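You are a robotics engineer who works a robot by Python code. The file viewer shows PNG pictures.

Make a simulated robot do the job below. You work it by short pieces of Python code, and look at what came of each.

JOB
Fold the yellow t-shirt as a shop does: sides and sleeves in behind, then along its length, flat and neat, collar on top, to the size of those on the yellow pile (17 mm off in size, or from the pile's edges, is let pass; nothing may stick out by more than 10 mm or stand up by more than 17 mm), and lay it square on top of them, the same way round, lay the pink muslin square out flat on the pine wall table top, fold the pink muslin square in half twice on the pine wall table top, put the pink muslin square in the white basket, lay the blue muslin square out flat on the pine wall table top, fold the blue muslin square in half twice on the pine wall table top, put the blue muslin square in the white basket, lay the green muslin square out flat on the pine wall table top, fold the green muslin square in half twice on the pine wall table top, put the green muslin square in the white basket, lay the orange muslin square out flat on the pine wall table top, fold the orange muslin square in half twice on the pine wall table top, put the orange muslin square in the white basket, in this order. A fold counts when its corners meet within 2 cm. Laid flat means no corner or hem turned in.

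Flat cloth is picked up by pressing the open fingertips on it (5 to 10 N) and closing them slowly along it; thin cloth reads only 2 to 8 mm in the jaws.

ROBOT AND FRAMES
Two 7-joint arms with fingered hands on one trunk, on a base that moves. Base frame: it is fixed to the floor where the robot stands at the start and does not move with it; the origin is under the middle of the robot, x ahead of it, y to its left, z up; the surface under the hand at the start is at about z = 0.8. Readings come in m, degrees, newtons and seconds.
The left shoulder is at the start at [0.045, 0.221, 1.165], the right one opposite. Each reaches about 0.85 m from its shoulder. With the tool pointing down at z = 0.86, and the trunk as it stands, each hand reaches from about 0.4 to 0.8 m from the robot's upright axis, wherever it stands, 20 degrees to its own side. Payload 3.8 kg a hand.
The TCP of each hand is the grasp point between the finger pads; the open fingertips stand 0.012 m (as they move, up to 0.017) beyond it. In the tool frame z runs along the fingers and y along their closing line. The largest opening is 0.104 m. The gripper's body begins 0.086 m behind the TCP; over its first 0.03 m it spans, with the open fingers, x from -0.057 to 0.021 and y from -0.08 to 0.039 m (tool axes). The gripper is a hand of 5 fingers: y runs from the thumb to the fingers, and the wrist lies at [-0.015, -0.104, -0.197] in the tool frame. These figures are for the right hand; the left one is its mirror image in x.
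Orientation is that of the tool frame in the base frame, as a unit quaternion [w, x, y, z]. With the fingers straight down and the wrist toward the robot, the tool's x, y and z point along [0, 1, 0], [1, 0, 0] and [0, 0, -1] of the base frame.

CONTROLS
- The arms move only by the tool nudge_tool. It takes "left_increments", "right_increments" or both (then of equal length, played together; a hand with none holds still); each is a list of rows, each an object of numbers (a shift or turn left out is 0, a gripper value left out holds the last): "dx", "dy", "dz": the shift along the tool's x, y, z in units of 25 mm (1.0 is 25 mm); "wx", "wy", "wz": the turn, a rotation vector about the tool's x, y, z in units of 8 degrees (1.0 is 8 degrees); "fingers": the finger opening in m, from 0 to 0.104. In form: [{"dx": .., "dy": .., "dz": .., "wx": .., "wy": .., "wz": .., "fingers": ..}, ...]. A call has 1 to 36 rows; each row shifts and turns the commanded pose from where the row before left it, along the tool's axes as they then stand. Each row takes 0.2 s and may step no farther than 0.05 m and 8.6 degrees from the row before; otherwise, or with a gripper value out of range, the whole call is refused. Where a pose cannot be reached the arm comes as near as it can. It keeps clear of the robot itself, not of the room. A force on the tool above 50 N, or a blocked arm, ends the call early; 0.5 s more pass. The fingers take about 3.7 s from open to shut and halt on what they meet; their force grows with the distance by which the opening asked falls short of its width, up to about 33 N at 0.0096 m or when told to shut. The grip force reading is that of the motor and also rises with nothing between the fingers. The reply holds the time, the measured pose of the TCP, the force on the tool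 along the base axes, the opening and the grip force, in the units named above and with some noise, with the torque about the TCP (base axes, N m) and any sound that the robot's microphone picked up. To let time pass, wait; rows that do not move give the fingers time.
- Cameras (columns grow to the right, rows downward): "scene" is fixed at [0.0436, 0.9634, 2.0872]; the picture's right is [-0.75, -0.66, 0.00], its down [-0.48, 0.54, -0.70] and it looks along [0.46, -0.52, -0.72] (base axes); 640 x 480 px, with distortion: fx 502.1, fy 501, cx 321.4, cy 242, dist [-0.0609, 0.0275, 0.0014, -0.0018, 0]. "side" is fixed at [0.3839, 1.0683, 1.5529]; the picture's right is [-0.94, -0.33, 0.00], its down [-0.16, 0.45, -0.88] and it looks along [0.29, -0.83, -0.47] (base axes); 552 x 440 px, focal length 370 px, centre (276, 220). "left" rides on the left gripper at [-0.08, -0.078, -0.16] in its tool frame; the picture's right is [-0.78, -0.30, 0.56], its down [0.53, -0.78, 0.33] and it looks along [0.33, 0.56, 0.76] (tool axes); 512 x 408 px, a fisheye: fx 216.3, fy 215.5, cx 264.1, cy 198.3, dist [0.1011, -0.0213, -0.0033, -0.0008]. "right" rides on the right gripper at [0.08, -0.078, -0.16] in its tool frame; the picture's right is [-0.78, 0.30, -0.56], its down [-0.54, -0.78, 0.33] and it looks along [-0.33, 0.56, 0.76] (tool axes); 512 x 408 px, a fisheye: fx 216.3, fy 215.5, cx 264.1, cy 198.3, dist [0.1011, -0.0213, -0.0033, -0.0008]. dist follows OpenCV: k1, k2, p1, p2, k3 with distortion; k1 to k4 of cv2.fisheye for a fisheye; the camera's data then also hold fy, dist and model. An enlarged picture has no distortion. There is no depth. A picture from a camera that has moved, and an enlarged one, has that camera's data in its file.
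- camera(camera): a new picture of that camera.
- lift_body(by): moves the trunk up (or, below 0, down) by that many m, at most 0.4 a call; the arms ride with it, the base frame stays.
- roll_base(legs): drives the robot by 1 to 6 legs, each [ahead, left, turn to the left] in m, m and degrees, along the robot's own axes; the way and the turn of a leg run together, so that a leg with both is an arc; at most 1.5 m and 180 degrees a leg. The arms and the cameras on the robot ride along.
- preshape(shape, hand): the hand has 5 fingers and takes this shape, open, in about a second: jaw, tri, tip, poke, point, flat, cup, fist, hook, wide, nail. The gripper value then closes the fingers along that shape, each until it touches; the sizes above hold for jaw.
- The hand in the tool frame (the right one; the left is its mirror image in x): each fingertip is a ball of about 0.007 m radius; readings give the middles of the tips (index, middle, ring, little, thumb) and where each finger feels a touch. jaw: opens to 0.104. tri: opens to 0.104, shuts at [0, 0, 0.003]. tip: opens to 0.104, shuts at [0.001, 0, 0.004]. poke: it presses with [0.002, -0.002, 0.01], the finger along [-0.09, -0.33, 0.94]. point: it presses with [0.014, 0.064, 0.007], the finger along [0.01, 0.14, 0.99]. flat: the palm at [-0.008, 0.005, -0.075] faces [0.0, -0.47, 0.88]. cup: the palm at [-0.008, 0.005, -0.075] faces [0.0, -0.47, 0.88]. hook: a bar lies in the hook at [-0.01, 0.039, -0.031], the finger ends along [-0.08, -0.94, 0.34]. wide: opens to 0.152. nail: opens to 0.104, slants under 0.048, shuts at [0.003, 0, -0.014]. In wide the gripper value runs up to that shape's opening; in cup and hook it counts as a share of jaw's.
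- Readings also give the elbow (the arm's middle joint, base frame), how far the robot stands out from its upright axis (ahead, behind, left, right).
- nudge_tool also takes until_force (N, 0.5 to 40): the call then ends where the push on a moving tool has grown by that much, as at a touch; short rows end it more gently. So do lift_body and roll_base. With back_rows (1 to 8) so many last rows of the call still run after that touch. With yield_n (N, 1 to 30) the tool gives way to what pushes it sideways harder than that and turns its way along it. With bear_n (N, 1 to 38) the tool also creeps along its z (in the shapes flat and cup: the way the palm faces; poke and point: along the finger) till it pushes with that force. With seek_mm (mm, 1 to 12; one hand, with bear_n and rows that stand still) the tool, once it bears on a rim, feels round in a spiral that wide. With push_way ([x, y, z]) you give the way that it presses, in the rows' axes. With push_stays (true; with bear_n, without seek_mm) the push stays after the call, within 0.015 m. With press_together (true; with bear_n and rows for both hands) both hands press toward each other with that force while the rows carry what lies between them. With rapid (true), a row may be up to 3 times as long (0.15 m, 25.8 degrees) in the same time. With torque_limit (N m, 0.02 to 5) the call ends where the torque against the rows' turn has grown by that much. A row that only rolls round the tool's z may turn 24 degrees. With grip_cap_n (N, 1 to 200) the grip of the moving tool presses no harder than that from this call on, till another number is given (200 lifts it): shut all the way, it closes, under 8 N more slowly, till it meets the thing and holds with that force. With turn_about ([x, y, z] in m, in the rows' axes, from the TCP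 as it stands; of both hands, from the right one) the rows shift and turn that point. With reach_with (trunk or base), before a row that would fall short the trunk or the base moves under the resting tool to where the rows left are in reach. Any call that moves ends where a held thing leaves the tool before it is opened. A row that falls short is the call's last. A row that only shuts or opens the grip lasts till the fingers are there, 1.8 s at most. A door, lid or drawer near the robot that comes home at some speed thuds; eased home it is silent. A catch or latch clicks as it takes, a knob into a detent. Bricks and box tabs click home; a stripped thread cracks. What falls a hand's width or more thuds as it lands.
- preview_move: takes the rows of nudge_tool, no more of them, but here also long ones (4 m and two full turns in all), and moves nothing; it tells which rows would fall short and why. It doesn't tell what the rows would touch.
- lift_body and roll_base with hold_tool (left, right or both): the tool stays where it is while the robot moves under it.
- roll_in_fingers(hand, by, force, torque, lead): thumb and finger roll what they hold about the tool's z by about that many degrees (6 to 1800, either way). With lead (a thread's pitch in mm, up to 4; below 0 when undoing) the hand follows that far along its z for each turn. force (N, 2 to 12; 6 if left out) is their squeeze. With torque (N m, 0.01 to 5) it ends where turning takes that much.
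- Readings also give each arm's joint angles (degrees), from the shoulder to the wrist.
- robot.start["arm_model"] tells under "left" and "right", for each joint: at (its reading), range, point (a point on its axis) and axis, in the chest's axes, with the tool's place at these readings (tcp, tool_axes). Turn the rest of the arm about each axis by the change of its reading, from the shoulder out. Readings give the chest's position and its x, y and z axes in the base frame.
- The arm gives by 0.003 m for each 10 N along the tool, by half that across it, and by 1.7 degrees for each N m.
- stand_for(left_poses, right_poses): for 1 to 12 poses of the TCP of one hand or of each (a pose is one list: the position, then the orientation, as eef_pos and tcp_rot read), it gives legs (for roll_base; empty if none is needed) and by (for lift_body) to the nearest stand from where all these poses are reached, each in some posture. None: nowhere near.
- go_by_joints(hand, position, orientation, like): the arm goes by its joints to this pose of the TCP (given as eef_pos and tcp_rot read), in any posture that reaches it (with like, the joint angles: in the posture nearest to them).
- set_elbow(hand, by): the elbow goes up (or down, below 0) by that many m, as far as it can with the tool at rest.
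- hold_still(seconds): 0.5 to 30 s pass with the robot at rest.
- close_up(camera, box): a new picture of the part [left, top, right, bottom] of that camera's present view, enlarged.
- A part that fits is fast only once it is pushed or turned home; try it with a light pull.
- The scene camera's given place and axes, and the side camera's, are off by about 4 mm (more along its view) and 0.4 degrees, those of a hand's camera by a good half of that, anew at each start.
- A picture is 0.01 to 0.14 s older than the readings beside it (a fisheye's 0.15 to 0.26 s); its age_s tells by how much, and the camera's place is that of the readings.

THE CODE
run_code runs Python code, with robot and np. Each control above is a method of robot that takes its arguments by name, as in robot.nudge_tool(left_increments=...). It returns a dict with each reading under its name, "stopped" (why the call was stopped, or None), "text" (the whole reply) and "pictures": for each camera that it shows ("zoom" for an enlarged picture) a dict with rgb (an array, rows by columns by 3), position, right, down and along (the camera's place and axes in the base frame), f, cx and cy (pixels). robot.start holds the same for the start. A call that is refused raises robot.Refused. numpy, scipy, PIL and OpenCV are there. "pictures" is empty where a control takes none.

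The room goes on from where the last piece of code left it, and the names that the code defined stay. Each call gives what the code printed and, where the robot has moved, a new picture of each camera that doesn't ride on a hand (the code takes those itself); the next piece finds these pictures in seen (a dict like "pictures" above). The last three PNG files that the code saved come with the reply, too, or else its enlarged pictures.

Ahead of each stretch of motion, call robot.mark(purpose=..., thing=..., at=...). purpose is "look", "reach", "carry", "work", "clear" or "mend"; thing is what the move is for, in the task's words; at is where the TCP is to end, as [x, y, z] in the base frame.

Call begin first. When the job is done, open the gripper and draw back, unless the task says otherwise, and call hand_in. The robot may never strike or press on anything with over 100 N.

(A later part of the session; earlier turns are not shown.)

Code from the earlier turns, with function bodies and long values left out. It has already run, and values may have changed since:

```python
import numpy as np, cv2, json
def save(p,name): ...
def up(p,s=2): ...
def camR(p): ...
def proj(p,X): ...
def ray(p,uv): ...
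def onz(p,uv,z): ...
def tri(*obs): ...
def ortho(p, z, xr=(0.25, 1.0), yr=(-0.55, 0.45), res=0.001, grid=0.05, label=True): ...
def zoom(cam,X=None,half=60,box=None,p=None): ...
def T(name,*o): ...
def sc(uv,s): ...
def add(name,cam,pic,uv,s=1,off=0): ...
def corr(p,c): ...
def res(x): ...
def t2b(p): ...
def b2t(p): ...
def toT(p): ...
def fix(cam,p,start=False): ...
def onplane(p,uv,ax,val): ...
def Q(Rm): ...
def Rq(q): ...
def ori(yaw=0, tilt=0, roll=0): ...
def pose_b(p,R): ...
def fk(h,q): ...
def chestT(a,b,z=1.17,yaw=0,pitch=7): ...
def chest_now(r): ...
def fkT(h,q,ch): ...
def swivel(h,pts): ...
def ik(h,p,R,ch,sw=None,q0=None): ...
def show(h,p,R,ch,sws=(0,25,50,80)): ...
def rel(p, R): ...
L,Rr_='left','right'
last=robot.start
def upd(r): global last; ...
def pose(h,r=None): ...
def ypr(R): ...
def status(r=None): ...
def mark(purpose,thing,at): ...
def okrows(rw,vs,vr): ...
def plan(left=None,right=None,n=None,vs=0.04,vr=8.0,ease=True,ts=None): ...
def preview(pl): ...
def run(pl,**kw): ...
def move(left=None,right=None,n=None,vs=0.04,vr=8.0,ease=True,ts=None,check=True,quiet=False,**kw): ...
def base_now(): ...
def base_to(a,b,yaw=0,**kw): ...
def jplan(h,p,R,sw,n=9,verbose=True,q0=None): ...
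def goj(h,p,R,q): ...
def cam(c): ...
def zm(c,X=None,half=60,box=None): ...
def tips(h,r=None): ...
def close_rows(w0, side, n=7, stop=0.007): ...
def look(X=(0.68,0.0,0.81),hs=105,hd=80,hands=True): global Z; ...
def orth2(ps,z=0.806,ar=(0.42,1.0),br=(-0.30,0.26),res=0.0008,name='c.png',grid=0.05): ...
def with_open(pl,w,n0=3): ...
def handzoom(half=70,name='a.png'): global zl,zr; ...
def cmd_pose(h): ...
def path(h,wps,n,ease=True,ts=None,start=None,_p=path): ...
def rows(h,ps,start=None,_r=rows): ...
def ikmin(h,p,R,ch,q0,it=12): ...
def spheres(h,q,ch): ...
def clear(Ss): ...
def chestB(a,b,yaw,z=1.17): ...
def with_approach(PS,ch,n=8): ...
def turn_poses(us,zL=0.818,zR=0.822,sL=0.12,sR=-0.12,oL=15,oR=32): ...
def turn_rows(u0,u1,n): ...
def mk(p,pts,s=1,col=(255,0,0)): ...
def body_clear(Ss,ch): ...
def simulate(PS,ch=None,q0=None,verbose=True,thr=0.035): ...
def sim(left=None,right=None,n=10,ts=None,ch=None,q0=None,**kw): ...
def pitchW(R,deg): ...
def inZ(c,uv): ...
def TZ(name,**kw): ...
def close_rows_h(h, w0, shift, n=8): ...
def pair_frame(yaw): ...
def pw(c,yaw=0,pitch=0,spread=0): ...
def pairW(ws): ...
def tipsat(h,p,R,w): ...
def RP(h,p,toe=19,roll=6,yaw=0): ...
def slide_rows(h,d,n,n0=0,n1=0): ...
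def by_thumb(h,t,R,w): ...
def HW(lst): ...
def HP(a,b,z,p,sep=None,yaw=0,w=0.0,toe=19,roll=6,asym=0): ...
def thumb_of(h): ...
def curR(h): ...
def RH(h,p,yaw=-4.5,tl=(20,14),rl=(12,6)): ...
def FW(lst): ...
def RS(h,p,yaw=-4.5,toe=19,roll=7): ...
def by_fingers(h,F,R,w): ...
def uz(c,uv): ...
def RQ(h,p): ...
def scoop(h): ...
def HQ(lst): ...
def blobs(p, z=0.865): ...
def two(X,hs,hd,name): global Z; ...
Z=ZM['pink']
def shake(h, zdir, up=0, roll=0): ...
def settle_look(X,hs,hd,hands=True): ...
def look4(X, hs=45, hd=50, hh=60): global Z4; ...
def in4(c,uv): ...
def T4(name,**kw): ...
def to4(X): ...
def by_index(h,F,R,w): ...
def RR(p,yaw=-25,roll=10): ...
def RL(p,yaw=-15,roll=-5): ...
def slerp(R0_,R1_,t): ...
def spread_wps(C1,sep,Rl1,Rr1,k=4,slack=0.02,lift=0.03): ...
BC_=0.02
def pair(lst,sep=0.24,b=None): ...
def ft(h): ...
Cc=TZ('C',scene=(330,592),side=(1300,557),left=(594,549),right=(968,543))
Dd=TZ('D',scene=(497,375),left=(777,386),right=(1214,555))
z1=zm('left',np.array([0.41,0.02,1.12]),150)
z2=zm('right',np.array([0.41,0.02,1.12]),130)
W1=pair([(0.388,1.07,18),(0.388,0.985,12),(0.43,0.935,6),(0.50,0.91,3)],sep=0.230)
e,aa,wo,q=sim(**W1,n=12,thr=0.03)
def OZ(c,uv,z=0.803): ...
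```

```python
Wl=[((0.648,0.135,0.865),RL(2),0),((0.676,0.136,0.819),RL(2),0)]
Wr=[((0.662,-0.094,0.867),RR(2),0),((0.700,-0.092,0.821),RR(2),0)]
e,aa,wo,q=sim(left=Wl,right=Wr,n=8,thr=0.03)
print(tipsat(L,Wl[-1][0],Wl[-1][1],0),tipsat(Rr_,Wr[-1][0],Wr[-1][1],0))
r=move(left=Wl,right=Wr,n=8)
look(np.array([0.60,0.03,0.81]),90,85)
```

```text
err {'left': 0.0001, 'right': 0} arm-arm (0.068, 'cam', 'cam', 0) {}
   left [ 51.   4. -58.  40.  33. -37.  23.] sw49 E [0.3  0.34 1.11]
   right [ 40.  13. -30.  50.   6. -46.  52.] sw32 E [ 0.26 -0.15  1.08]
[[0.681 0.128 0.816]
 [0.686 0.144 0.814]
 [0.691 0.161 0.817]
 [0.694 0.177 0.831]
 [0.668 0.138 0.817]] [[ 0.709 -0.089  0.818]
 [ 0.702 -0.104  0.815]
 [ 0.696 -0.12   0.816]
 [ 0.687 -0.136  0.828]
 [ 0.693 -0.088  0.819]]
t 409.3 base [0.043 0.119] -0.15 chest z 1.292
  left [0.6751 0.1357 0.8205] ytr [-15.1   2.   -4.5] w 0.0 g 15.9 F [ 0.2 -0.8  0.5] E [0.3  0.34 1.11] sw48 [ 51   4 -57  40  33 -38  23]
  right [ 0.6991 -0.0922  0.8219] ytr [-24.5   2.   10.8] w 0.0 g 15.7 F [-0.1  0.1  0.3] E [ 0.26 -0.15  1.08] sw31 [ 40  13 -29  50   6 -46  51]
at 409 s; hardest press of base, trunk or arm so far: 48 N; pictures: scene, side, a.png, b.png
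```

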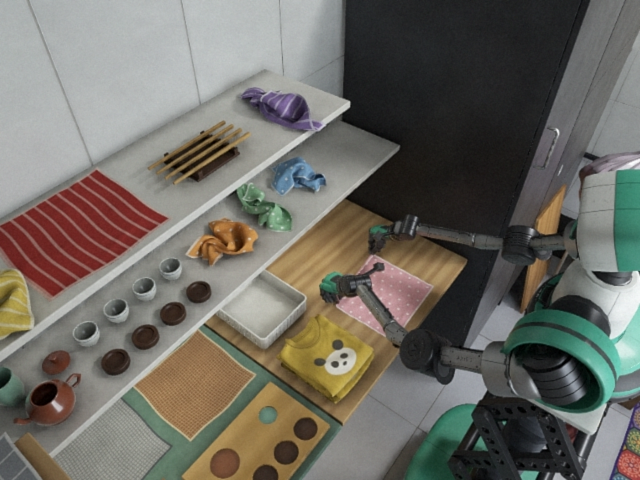

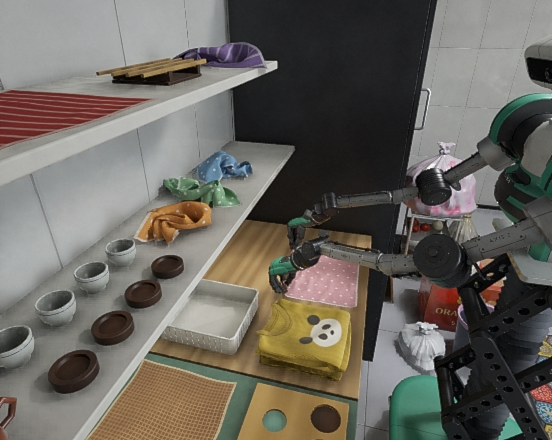

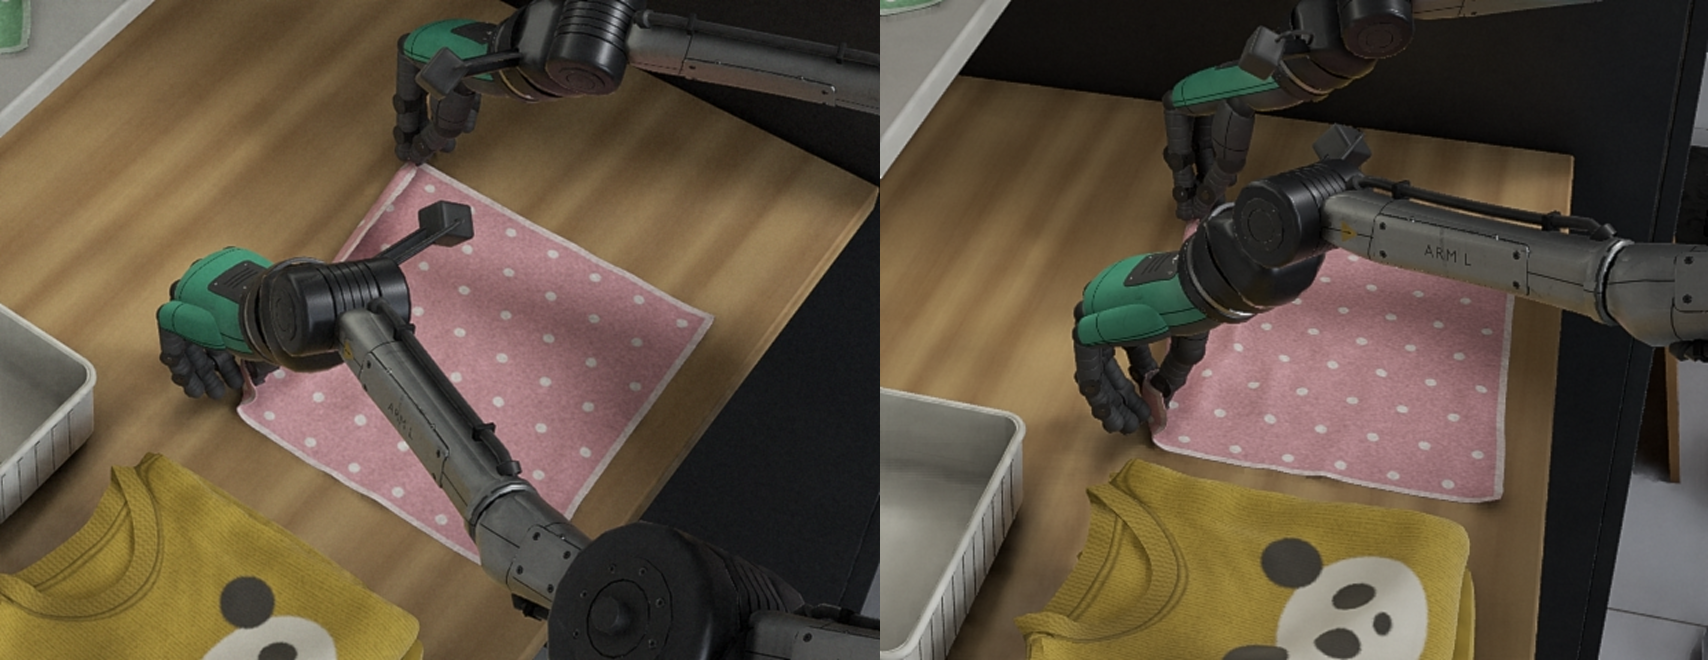

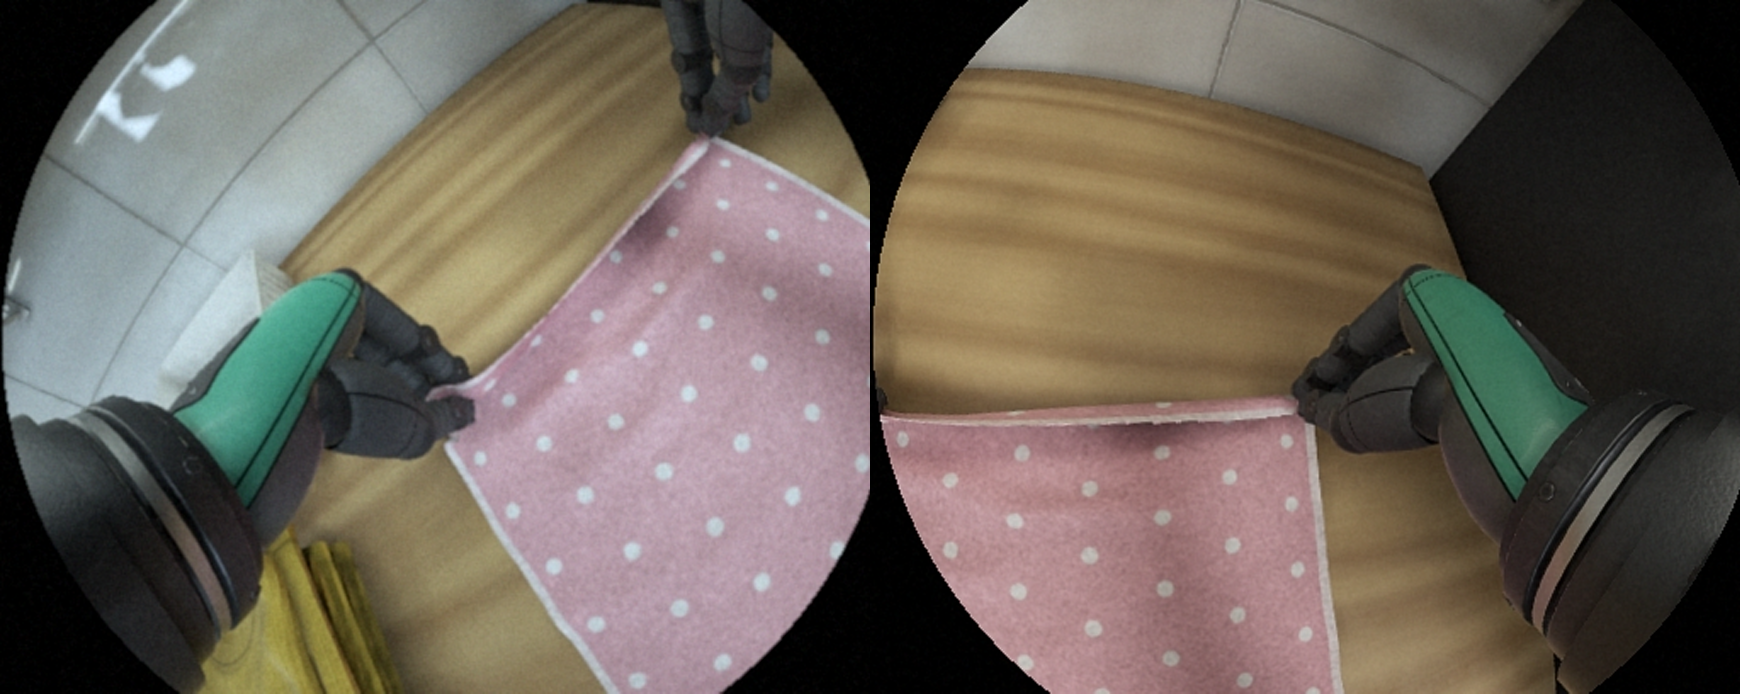

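```python
def thumb_cmd(h):
    p,R=cmd_pose(h)[:2]; return p+R@np.array([0,-0.008,0.002])
tl,tr=thumb_cmd(L),thumb_cmd(Rr_); up_=np.array([0,0,1.])
RLp,RRp=ori(-12,0.8,0),ori(8,0.8,0)
Wl=[by_thumb(L,tl+0.002*up_,RL(8),0.02),by_thumb(L,tl+0.006*up_,RL(13),0.042),((0.690,0.136,0.858),pitchW(RLp,6),0.042)]
Wr=[by_thumb(Rr_,tr+0.002*up_,RR(8),0.02),by_thumb(Rr_,tr+0.006*up_,RR(13,-20,8),0.042),((0.700,-0.078,0.858),pitchW(ori(-5,0,2),6),0.042)]
e,aa,wo,q=sim(left=Wl,right=Wr,n=12,thr=0.03)
mark('clear','pink muslin square',(0.69,0.136,0.858))
r=move(left=Wl,right=Wr,n=13,ease=False,ts=[0.31,0.65,1.0]) if False else None
```

```text
err {'left': 0.0002, 'right': 0.0002} arm-arm (0.029, 'cam', 'cam', 11) {}
   left [ 51.   5. -57.  49.  17. -43.  35.] sw48 E [0.29 0.34 1.11]
   right [ 41.  19. -37.  59.  16. -46.  33.] sw40 E [ 0.26 -0.18  1.09]
at 409 s; hardest press of base, trunk or arm so far: 48 N; pictures: none, as the robot has not moved
```

```python
r=move(left=Wl,right=Wr,n=13,ease=False,ts=[0.31,0.65,1.0])
look(np.array([0.60,0.03,0.81]),90,85)
orth2([Z['scene'],Z['left'],Z['right']],0.803,(0.40,0.80),(-0.16,0.24),0.0007,grid=0.05)
```

```text
t 413.0 base [0.043 0.119] -0.15 chest z 1.292
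  left [0.6896 0.1359 0.8577] ytr [-12.2   6.7   1.2] w 0.043 g 0.1 F [0.1 0.2 0.3] E [0.29 0.34 1.11] sw47 [ 50   5 -56  49  17 -43  35]
  right [ 0.7003 -0.0768  0.8586] ytr [-5.   6.   2.5] w 0.0406 g 0.0 F [ 0.2 -0.4  0. ] E [ 0.26 -0.18  1.09] sw39 [ 41  18 -36  59  16 -47  32]
at 413 s; hardest press of base, trunk or arm so far: 48 N; pictures: scene, side, a.png, b.png, c.png
```

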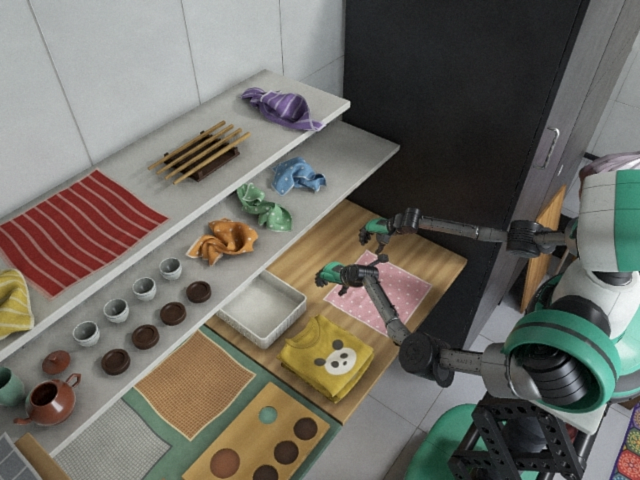

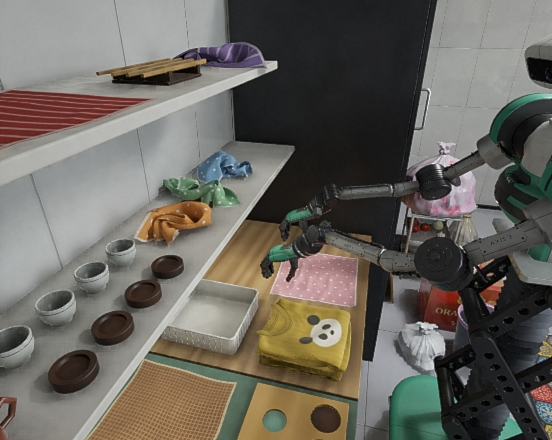

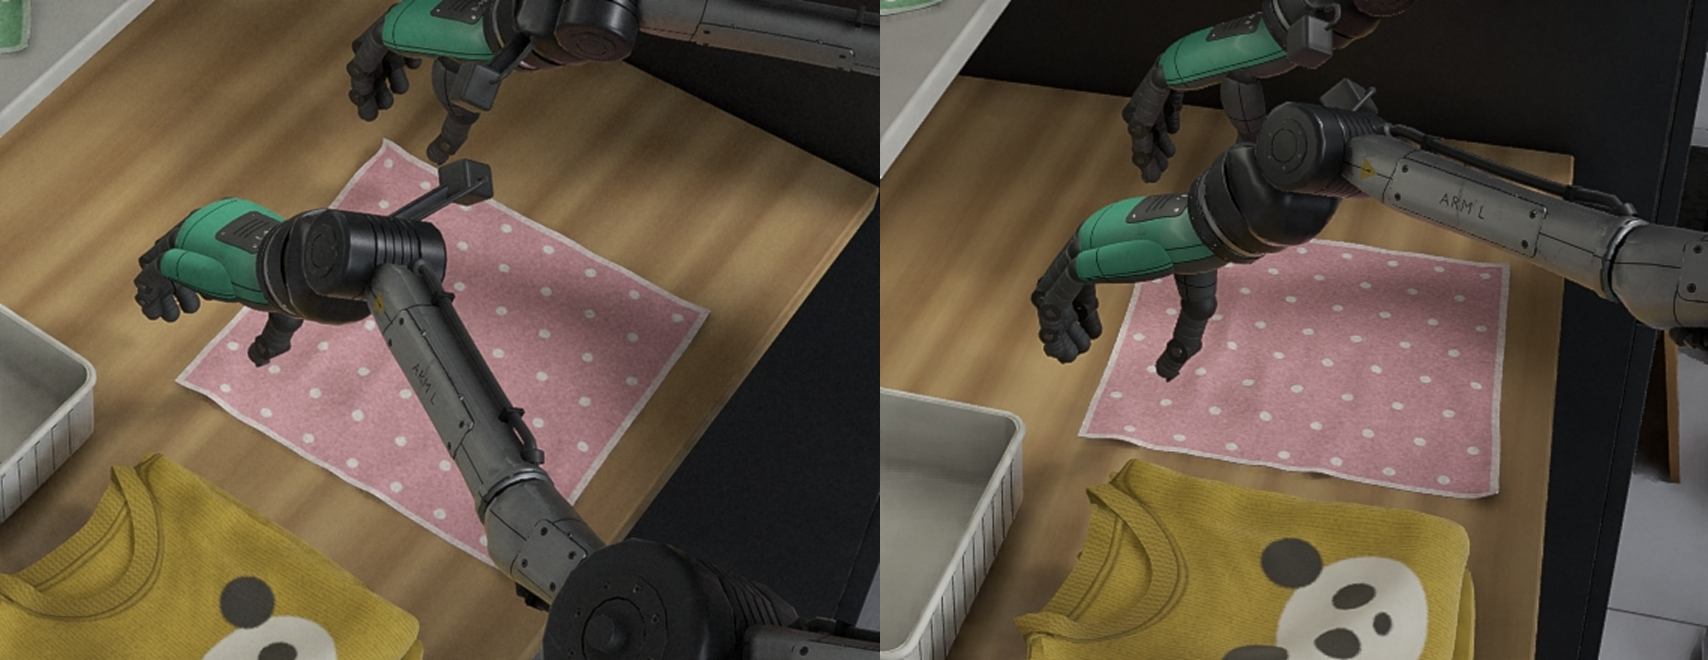

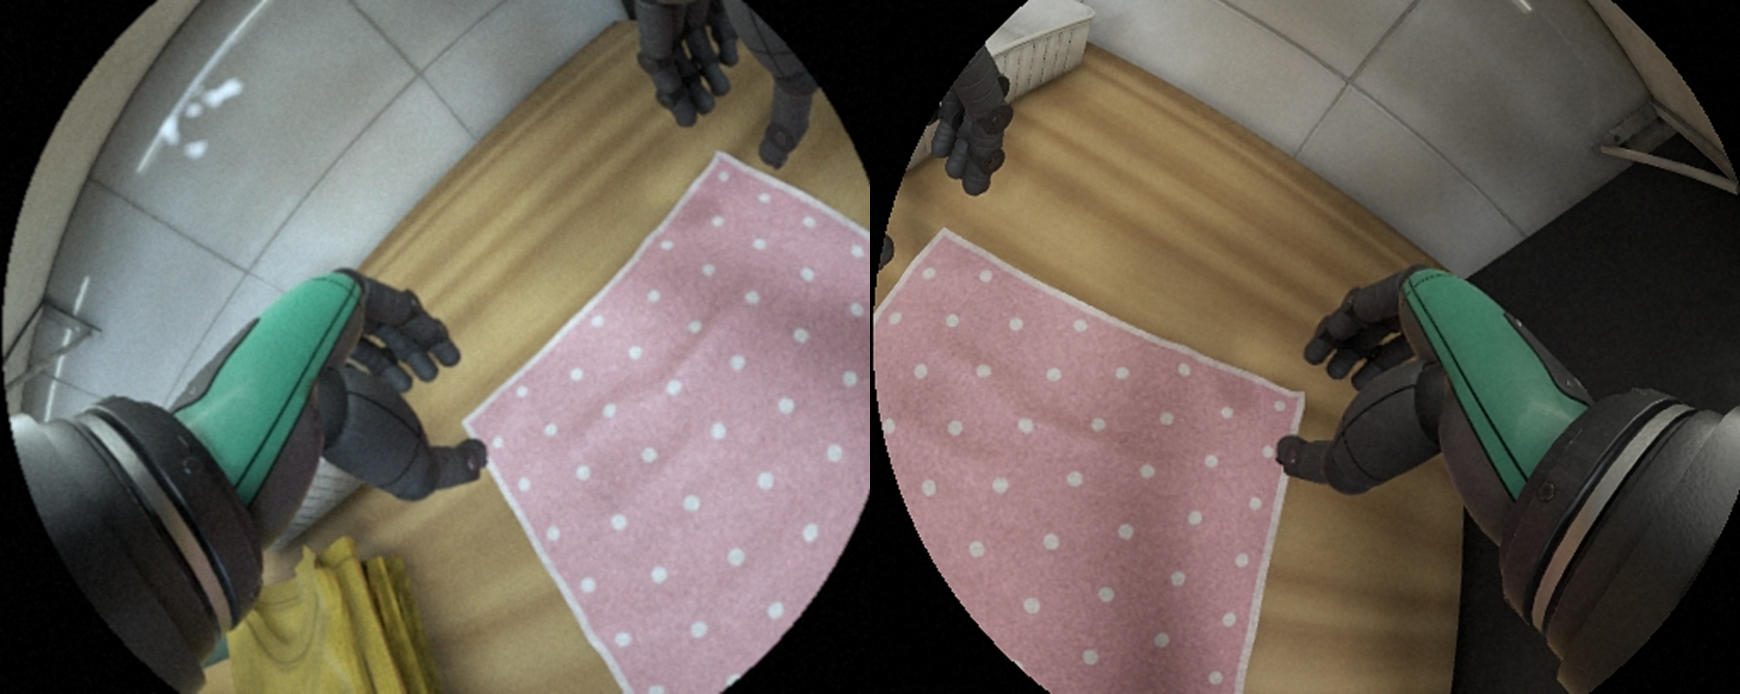

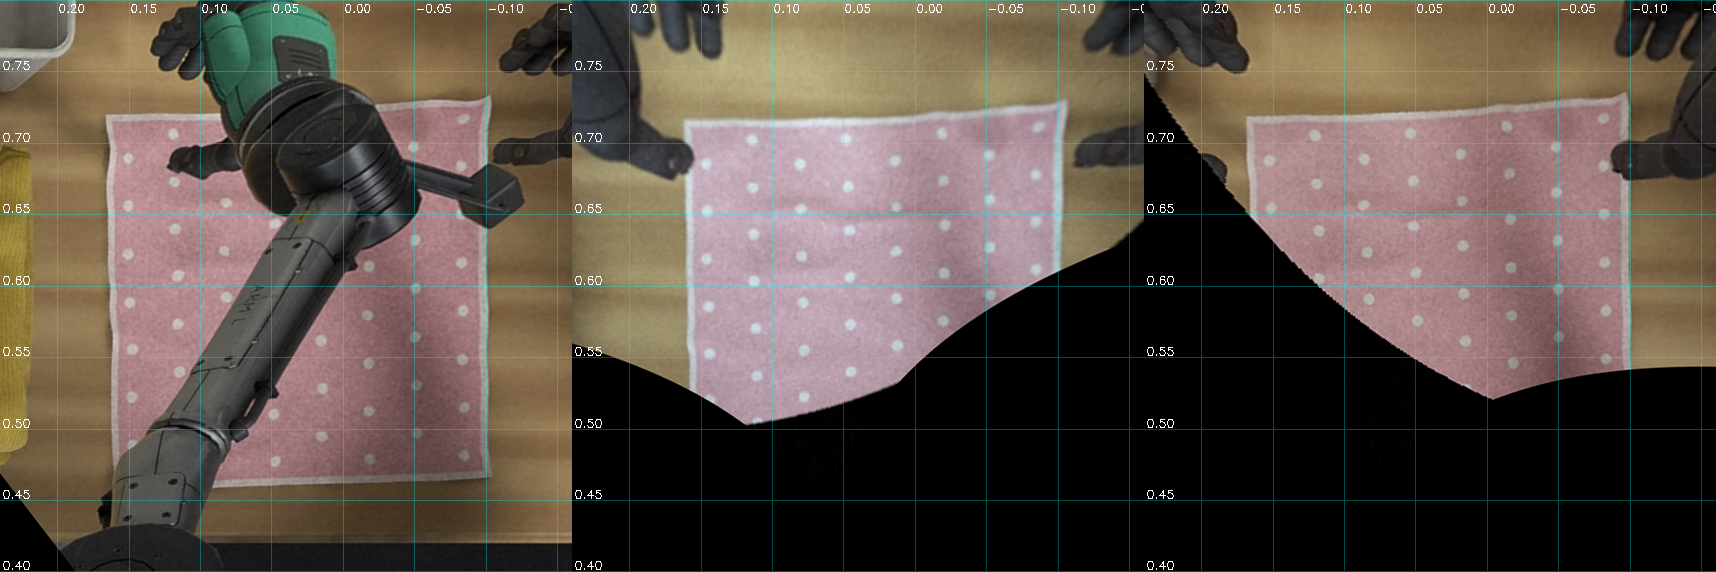

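```python
FL=TZ('FL',scene=(176,381),side=(1078,436),left=(461,423),right=(945,228))
FR=TZ('FR',scene=(384,137),left=(718,150),right=(1304,393))
NR=TZ('NR',scene=(711,313),side=(1510,265))
for c,uv in (('scene',(176,381)),('side',(1078,436)),('left',(461,423)),('right',(945,228)),('scene',(384,137)),('left',(718,150)),('right',(1304,393)),('scene',(711,313)),('side',(1510,265)),('side',(1499,494))): OZ(c,uv,0.802)
```

```text
FL [0.7185 0.1653 0.8018] [array([0.4, 0.4]), array([1.1, 0.3]), array([-2.3, -0.2]), array([1.3, 1.3])]
FR [ 0.7252 -0.0935  0.8152] [array([2.2, 1.2]), array([-4.4, -0.3]), array([1.2, 2.3])]
NR [ 0.4651 -0.1025  0.8028] [array([-0. , -0.1]), array([0.2, 0.2])]
scene [0.719 0.165 0.802]
side [0.72  0.165 0.802]
left [0.716 0.163 0.802]
right [0.719 0.168 0.802]
scene [ 0.734 -0.104  0.802]
left [ 0.73  -0.107  0.802]
right [ 0.735 -0.098  0.802]
scene [ 0.465 -0.103  0.802]
side [ 0.465 -0.104  0.802]
side [0.454 0.151 0.802]
at 413 s; hardest press of base, trunk or arm so far: 48 N; pictures: none, as the robot has not moved
```

```python
RLp,RRp=ori(-3,1.0,-4),ori(6,1.0,4)
w0=0.032
Wl=[by_fingers(L,(0.7155,0.136,0.828),RLp,w0),by_fingers(L,(0.7155,0.136,0.8135),RLp,w0)]
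Wr=[by_fingers(Rr_,(0.7225,-0.066,0.830),RRp,w0),by_fingers(Rr_,(0.7225,-0.066,0.8155),RRp,w0)]
print(tipsat(L,Wl[-1][0],RLp,w0),tipsat(Rr_,Wr[-1][0],RRp,w0))
e,aa,wo,q=sim(left=Wl,right=Wr,n=8,thr=0.03)
if aa[0]>0.01:
    mark('reach','pink muslin square',Wl[-1][0])
    r=move(left=Wl,right=Wr,n=6)
    r=upd(robot.nudge_tool(left_increments=[{'fingers':w0}]*4,right_increments=[{'fingers':w0}]*4,bear_n=6)); status()
    print(tips(L)[[0,1,4]],tips(Rr_)[[0,1,4]]); ft(L); ft(Rr_)
    look(np.array([0.69,0.03,0.81]),70,65)
```

```text
[[0.715 0.13  0.814]
 [0.716 0.147 0.813]
 [0.718 0.164 0.816]
 [0.717 0.18  0.829]
 [0.669 0.139 0.815]] [[ 0.722 -0.06   0.816]
 [ 0.724 -0.077  0.815]
 [ 0.726 -0.094  0.818]
 [ 0.727 -0.11   0.831]
 [ 0.676 -0.071  0.817]]
err {'left': 0.0001, 'right': 0} arm-arm (0.026, 'cam', 'cam', 1) {('left', 'basket'): (0.021, 'knuck', 7)}
   left [ 55.  -6. -53.  25.  21. -36.  36.] sw43 E [0.3  0.29 1.14]
   right [ 47.  14. -38.  40.  35. -39.   7.] sw40 E [ 0.28 -0.15  1.11]
t 414.7 base [0.043 0.119] -0.15 chest z 1.292
  left [0.6929 0.1378 0.817 ] ytr [-2.8  0.9 -4.1] w 0.0343 g 0.1 F [0.5 0.1 0.2] E [0.31 0.29 1.14] sw50 [ 56  -5 -59  25  26 -36  38]
  right [ 0.6997 -0.0688  0.8185] ytr [6.2 0.9 3.7] w 0.0322 g 0.1 F [ 0.4 -0.1  0.3] E [ 0.28 -0.15  1.11] sw40 [ 47  14 -37  40  35 -40   7]
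t 416.1 base [0.043 0.119] -0.15 chest z 1.292
  left [0.6928 0.137  0.8098] ytr [-2.8  1.  -4.1] w 0.0308 g 5.6 F [ 0.8 -0.4  2.7] E [0.31 0.27 1.15] sw49 [ 58  -9 -58  14  28 -31  35]
  right [ 0.7004 -0.0689  0.8133] ytr [6.2 1.2 3.7] w 0.0322 g 0.1 F [ 0.3 -1.3  5.7] E [ 0.29 -0.15  1.11] sw39 [ 48  13 -37  38  35 -38   6]
[[0.7115 0.1296 0.8072]
 [0.7138 0.1464 0.8063]
 [0.6766 0.1368 0.8082]] [[ 0.7226 -0.0603  0.8107]
 [ 0.7248 -0.077   0.8089]
 [ 0.6773 -0.0708  0.8093]]
    left_width: 0.0308
    left_gripper_force: 5.6
    left_fingertips: [[-0.0063, 0.019, 0.0034], [0.0106, 0.0205, 0.0031], [0.0281, 0.019, 0.0003], [0.0428, 0.021, -0.012], [-0.0009, -0.0162, 0.0014]]
    right_width: 0.0322
    right_gripper_force: 0.1
    right_fingertips: [[0.006, 0.0229, 0.0035], [-0.0109, 0.0233, 0.0042], [-0.0278, 0.024, -0.0001], [-0.0434, 0.0253, -0.0118], [0.0004, -0.0232, 0.0035]]
at 416 s; hardest press of base, trunk or arm so far: 48 N; pictures: scene, side, a.png, b.png
```

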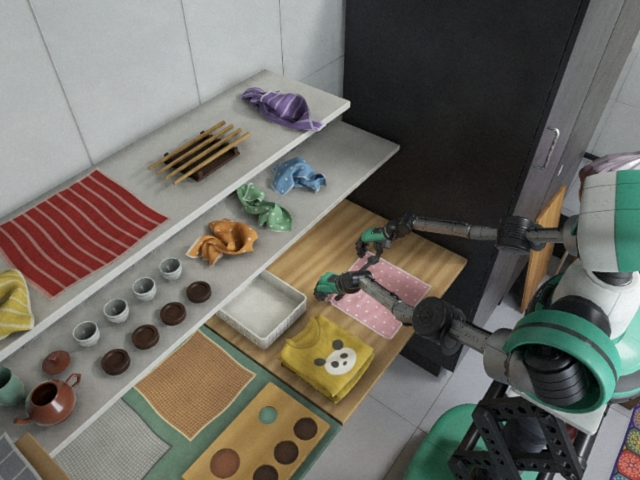

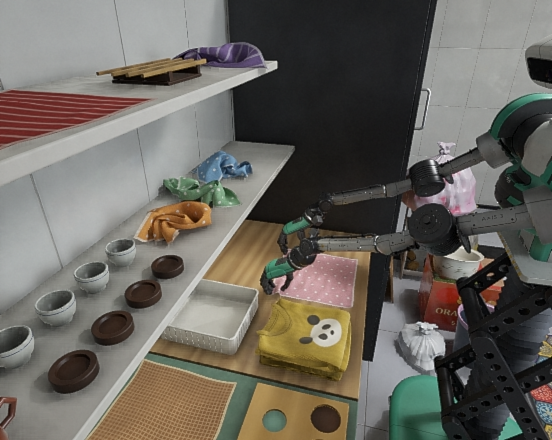

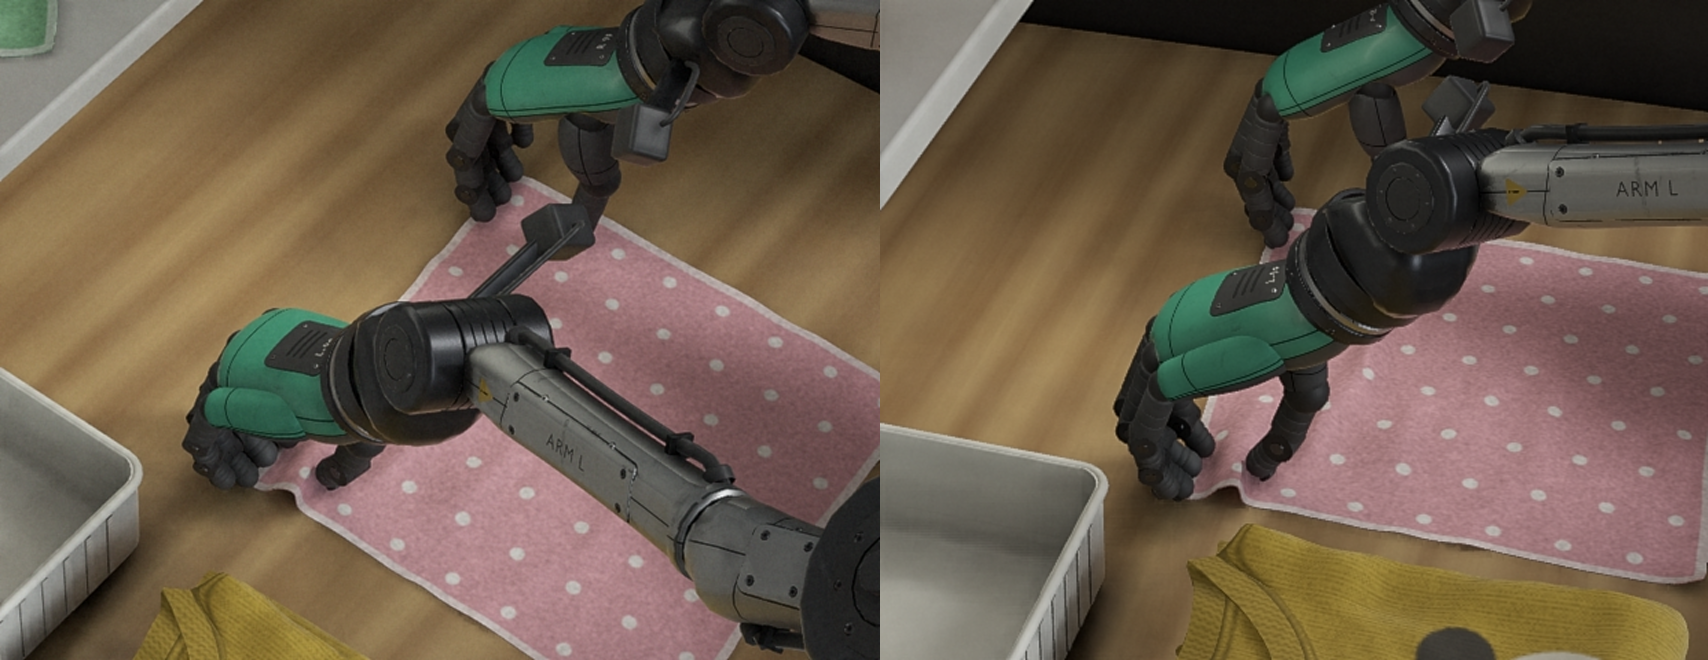

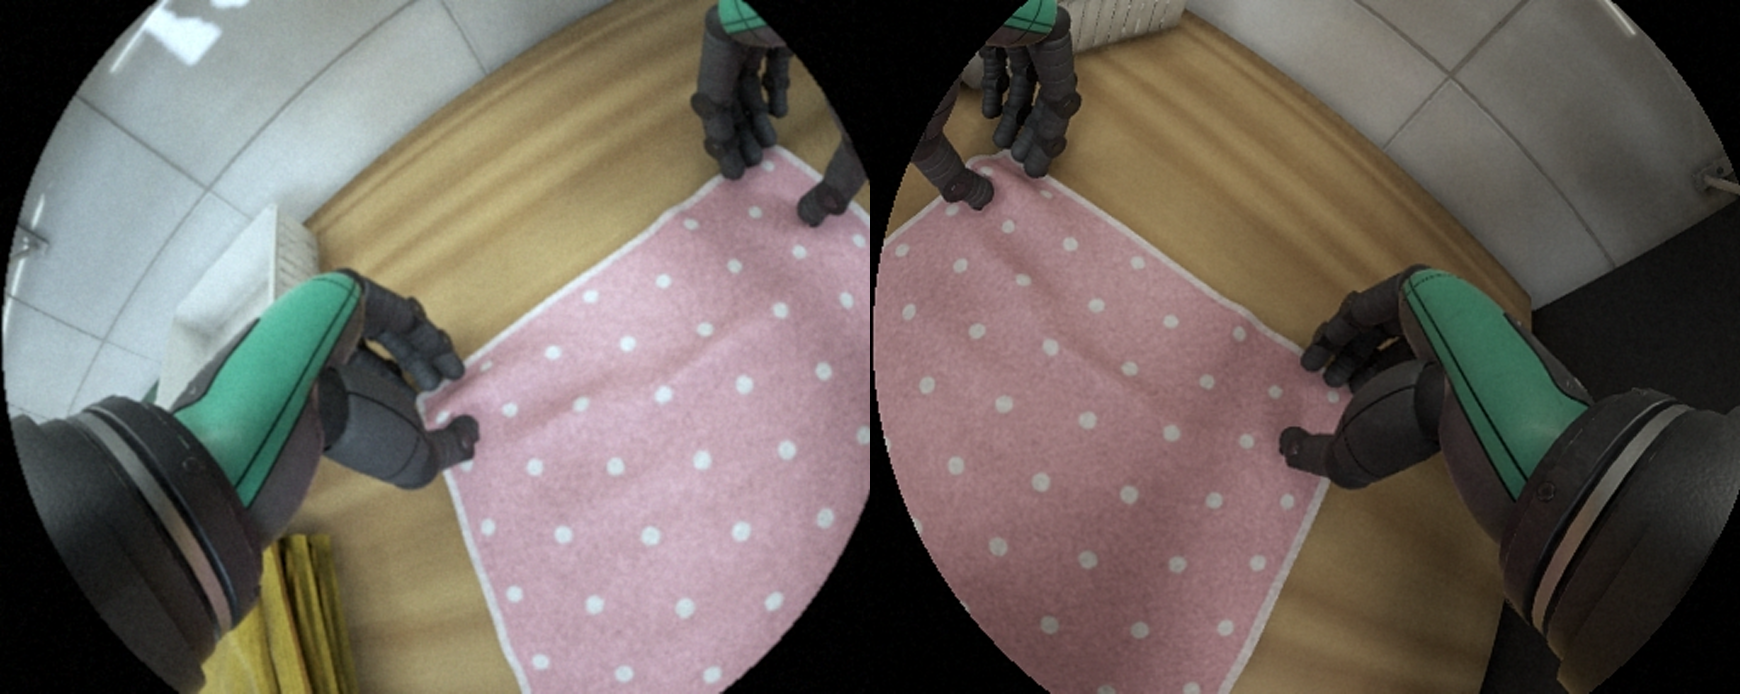

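```python
r=upd(robot.nudge_tool(left_increments=close_rows(0.028,-0.8,n=8),right_increments=close_rows(0.032,-1.1,n=8),bear_n=6,grip_cap_n=16)); status(); ft(L); ft(Rr_)
look(np.array([0.68,0.03,0.81]),70,65)
```

```text
t 419.0 base [0.043 0.119] -0.15 chest z 1.292
  left [0.6855 0.1365 0.8098] ytr [-2.9  1.3 -4.3] w 0.0042 g 15.6 F [ 1.3 -1.   6.9] E [0.3  0.3  1.13] sw49 [ 55  -4 -59  27  24 -36  41]
  right [ 0.6874 -0.0691  0.8115] ytr [6.2 1.5 3.8] w 0.007 g 16.0 F [1.7 0.4 6.9] E [ 0.27 -0.16  1.1 ] sw40 [ 44  16 -37  45  34 -40   9]
    left_width: 0.0042
    left_gripper_force: 15.6
    left_fingertips: [[-0.0062, 0.01, 0.0045], [0.0116, 0.0058, 0.002], [0.0285, 0.0045, 0.0001], [0.0426, 0.0055, -0.0122], [-0.0014, -0.0022, 0.0007]]
    right_width: 0.007
    right_gripper_force: 16.0
    right_fingertips: [[0.0056, 0.0102, 0.0029], [-0.011, 0.0079, 0.0023], [-0.0267, 0.0071, 0.0004], [-0.0436, 0.0083, -0.0115], [0.0012, -0.0013, -0.0008]]
at 420 s; hardest press of base, trunk or arm so far: 48 N; pictures: scene, side, a.png, b.png
```

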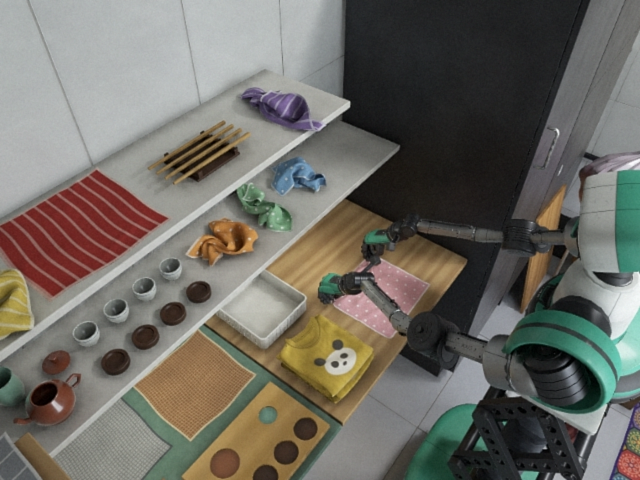

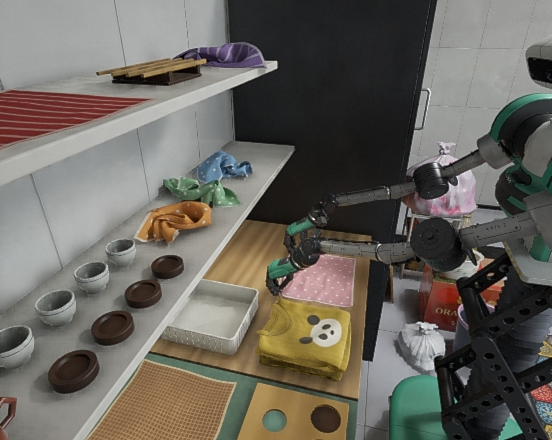

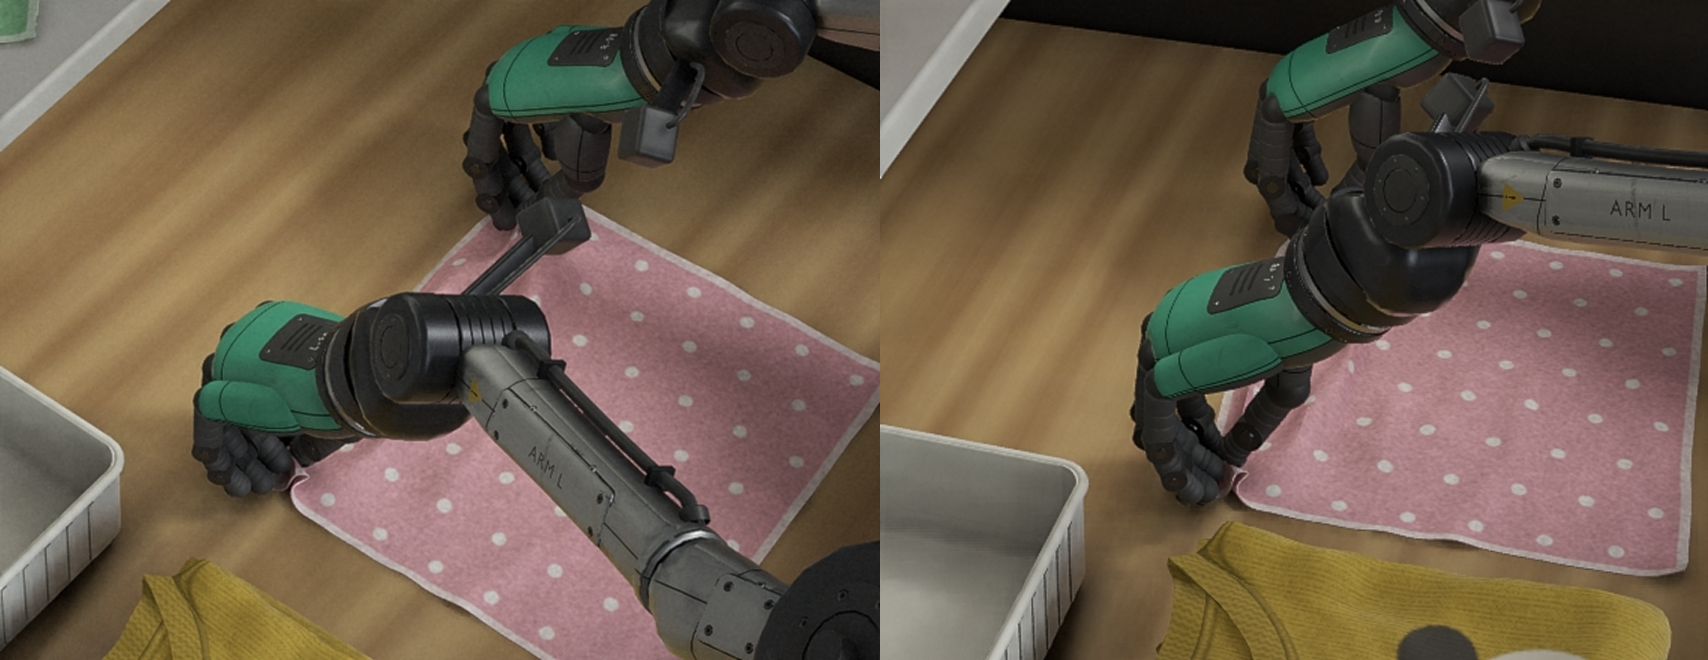

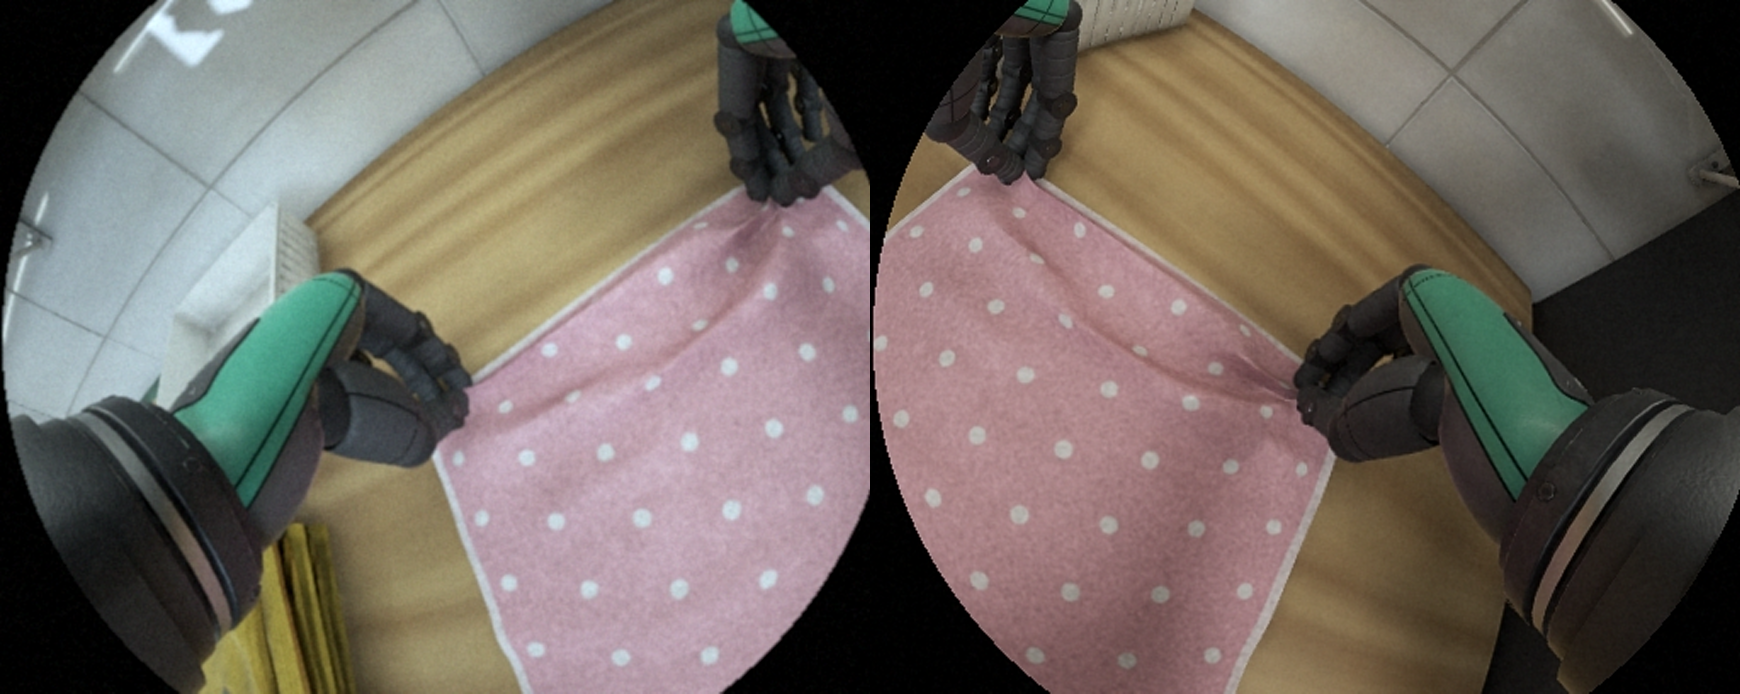

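```python
mark('work','pink muslin square',(0.51,0.13,0.82))
Wl=[((0.675,0.135,0.835),RLp,0),((0.64,0.133,0.868),RLp,0),((0.585,0.131,0.878),RLp,0)]
Wr=[((0.677,-0.069,0.837),RRp,0),((0.642,-0.070,0.870),RRp,0),((0.590,-0.072,0.880),RRp,0)]
r=move(left=Wl,right=Wr,n=9); ft(L); ft(Rr_)
look(np.array([0.56,0.03,0.82]),80,75)
```

```text
t 422.0 base [0.043 0.119] -0.15 chest z 1.293
  left [0.5838 0.1317 0.8781] ytr [-2.7  0.5 -3.5] w 0.0014 g 16.2 F [ 0.1 -0.1  0.4] E [0.26 0.41 1.08] sw49 [ 42  18 -60  83  15 -66  56]
  right [ 0.5885 -0.0722  0.8807] ytr [5.8 0.7 4.3] w 0.0038 g 15.5 F [ 0.2 -0.2  0. ] E [ 0.18 -0.25  1.07] sw46 [ 25  33 -32  91  28 -59  26]
    left_width: 0.0014
    left_gripper_force: 16.2
    left_fingertips: [[-0.0045, 0.0097, 0.0058], [0.0106, 0.0066, 0.0035], [0.0284, 0.0023, -0.0003], [0.0417, 0.0043, -0.0123], [-0.0006, -0.0008, -0.0003]]
    right_width: 0.0038
    right_gripper_force: 15.5
    right_fingertips: [[0.0064, 0.0077, 0.0026], [-0.0111, 0.0058, 0.0022], [-0.0267, 0.004, -0.0001], [-0.043, 0.0058, -0.0117], [0.0005, 0.0029, -0.0019]]
at 423 s; hardest press of base, trunk or arm so far: 48 N; pictures: scene, side, a.png, b.png
```

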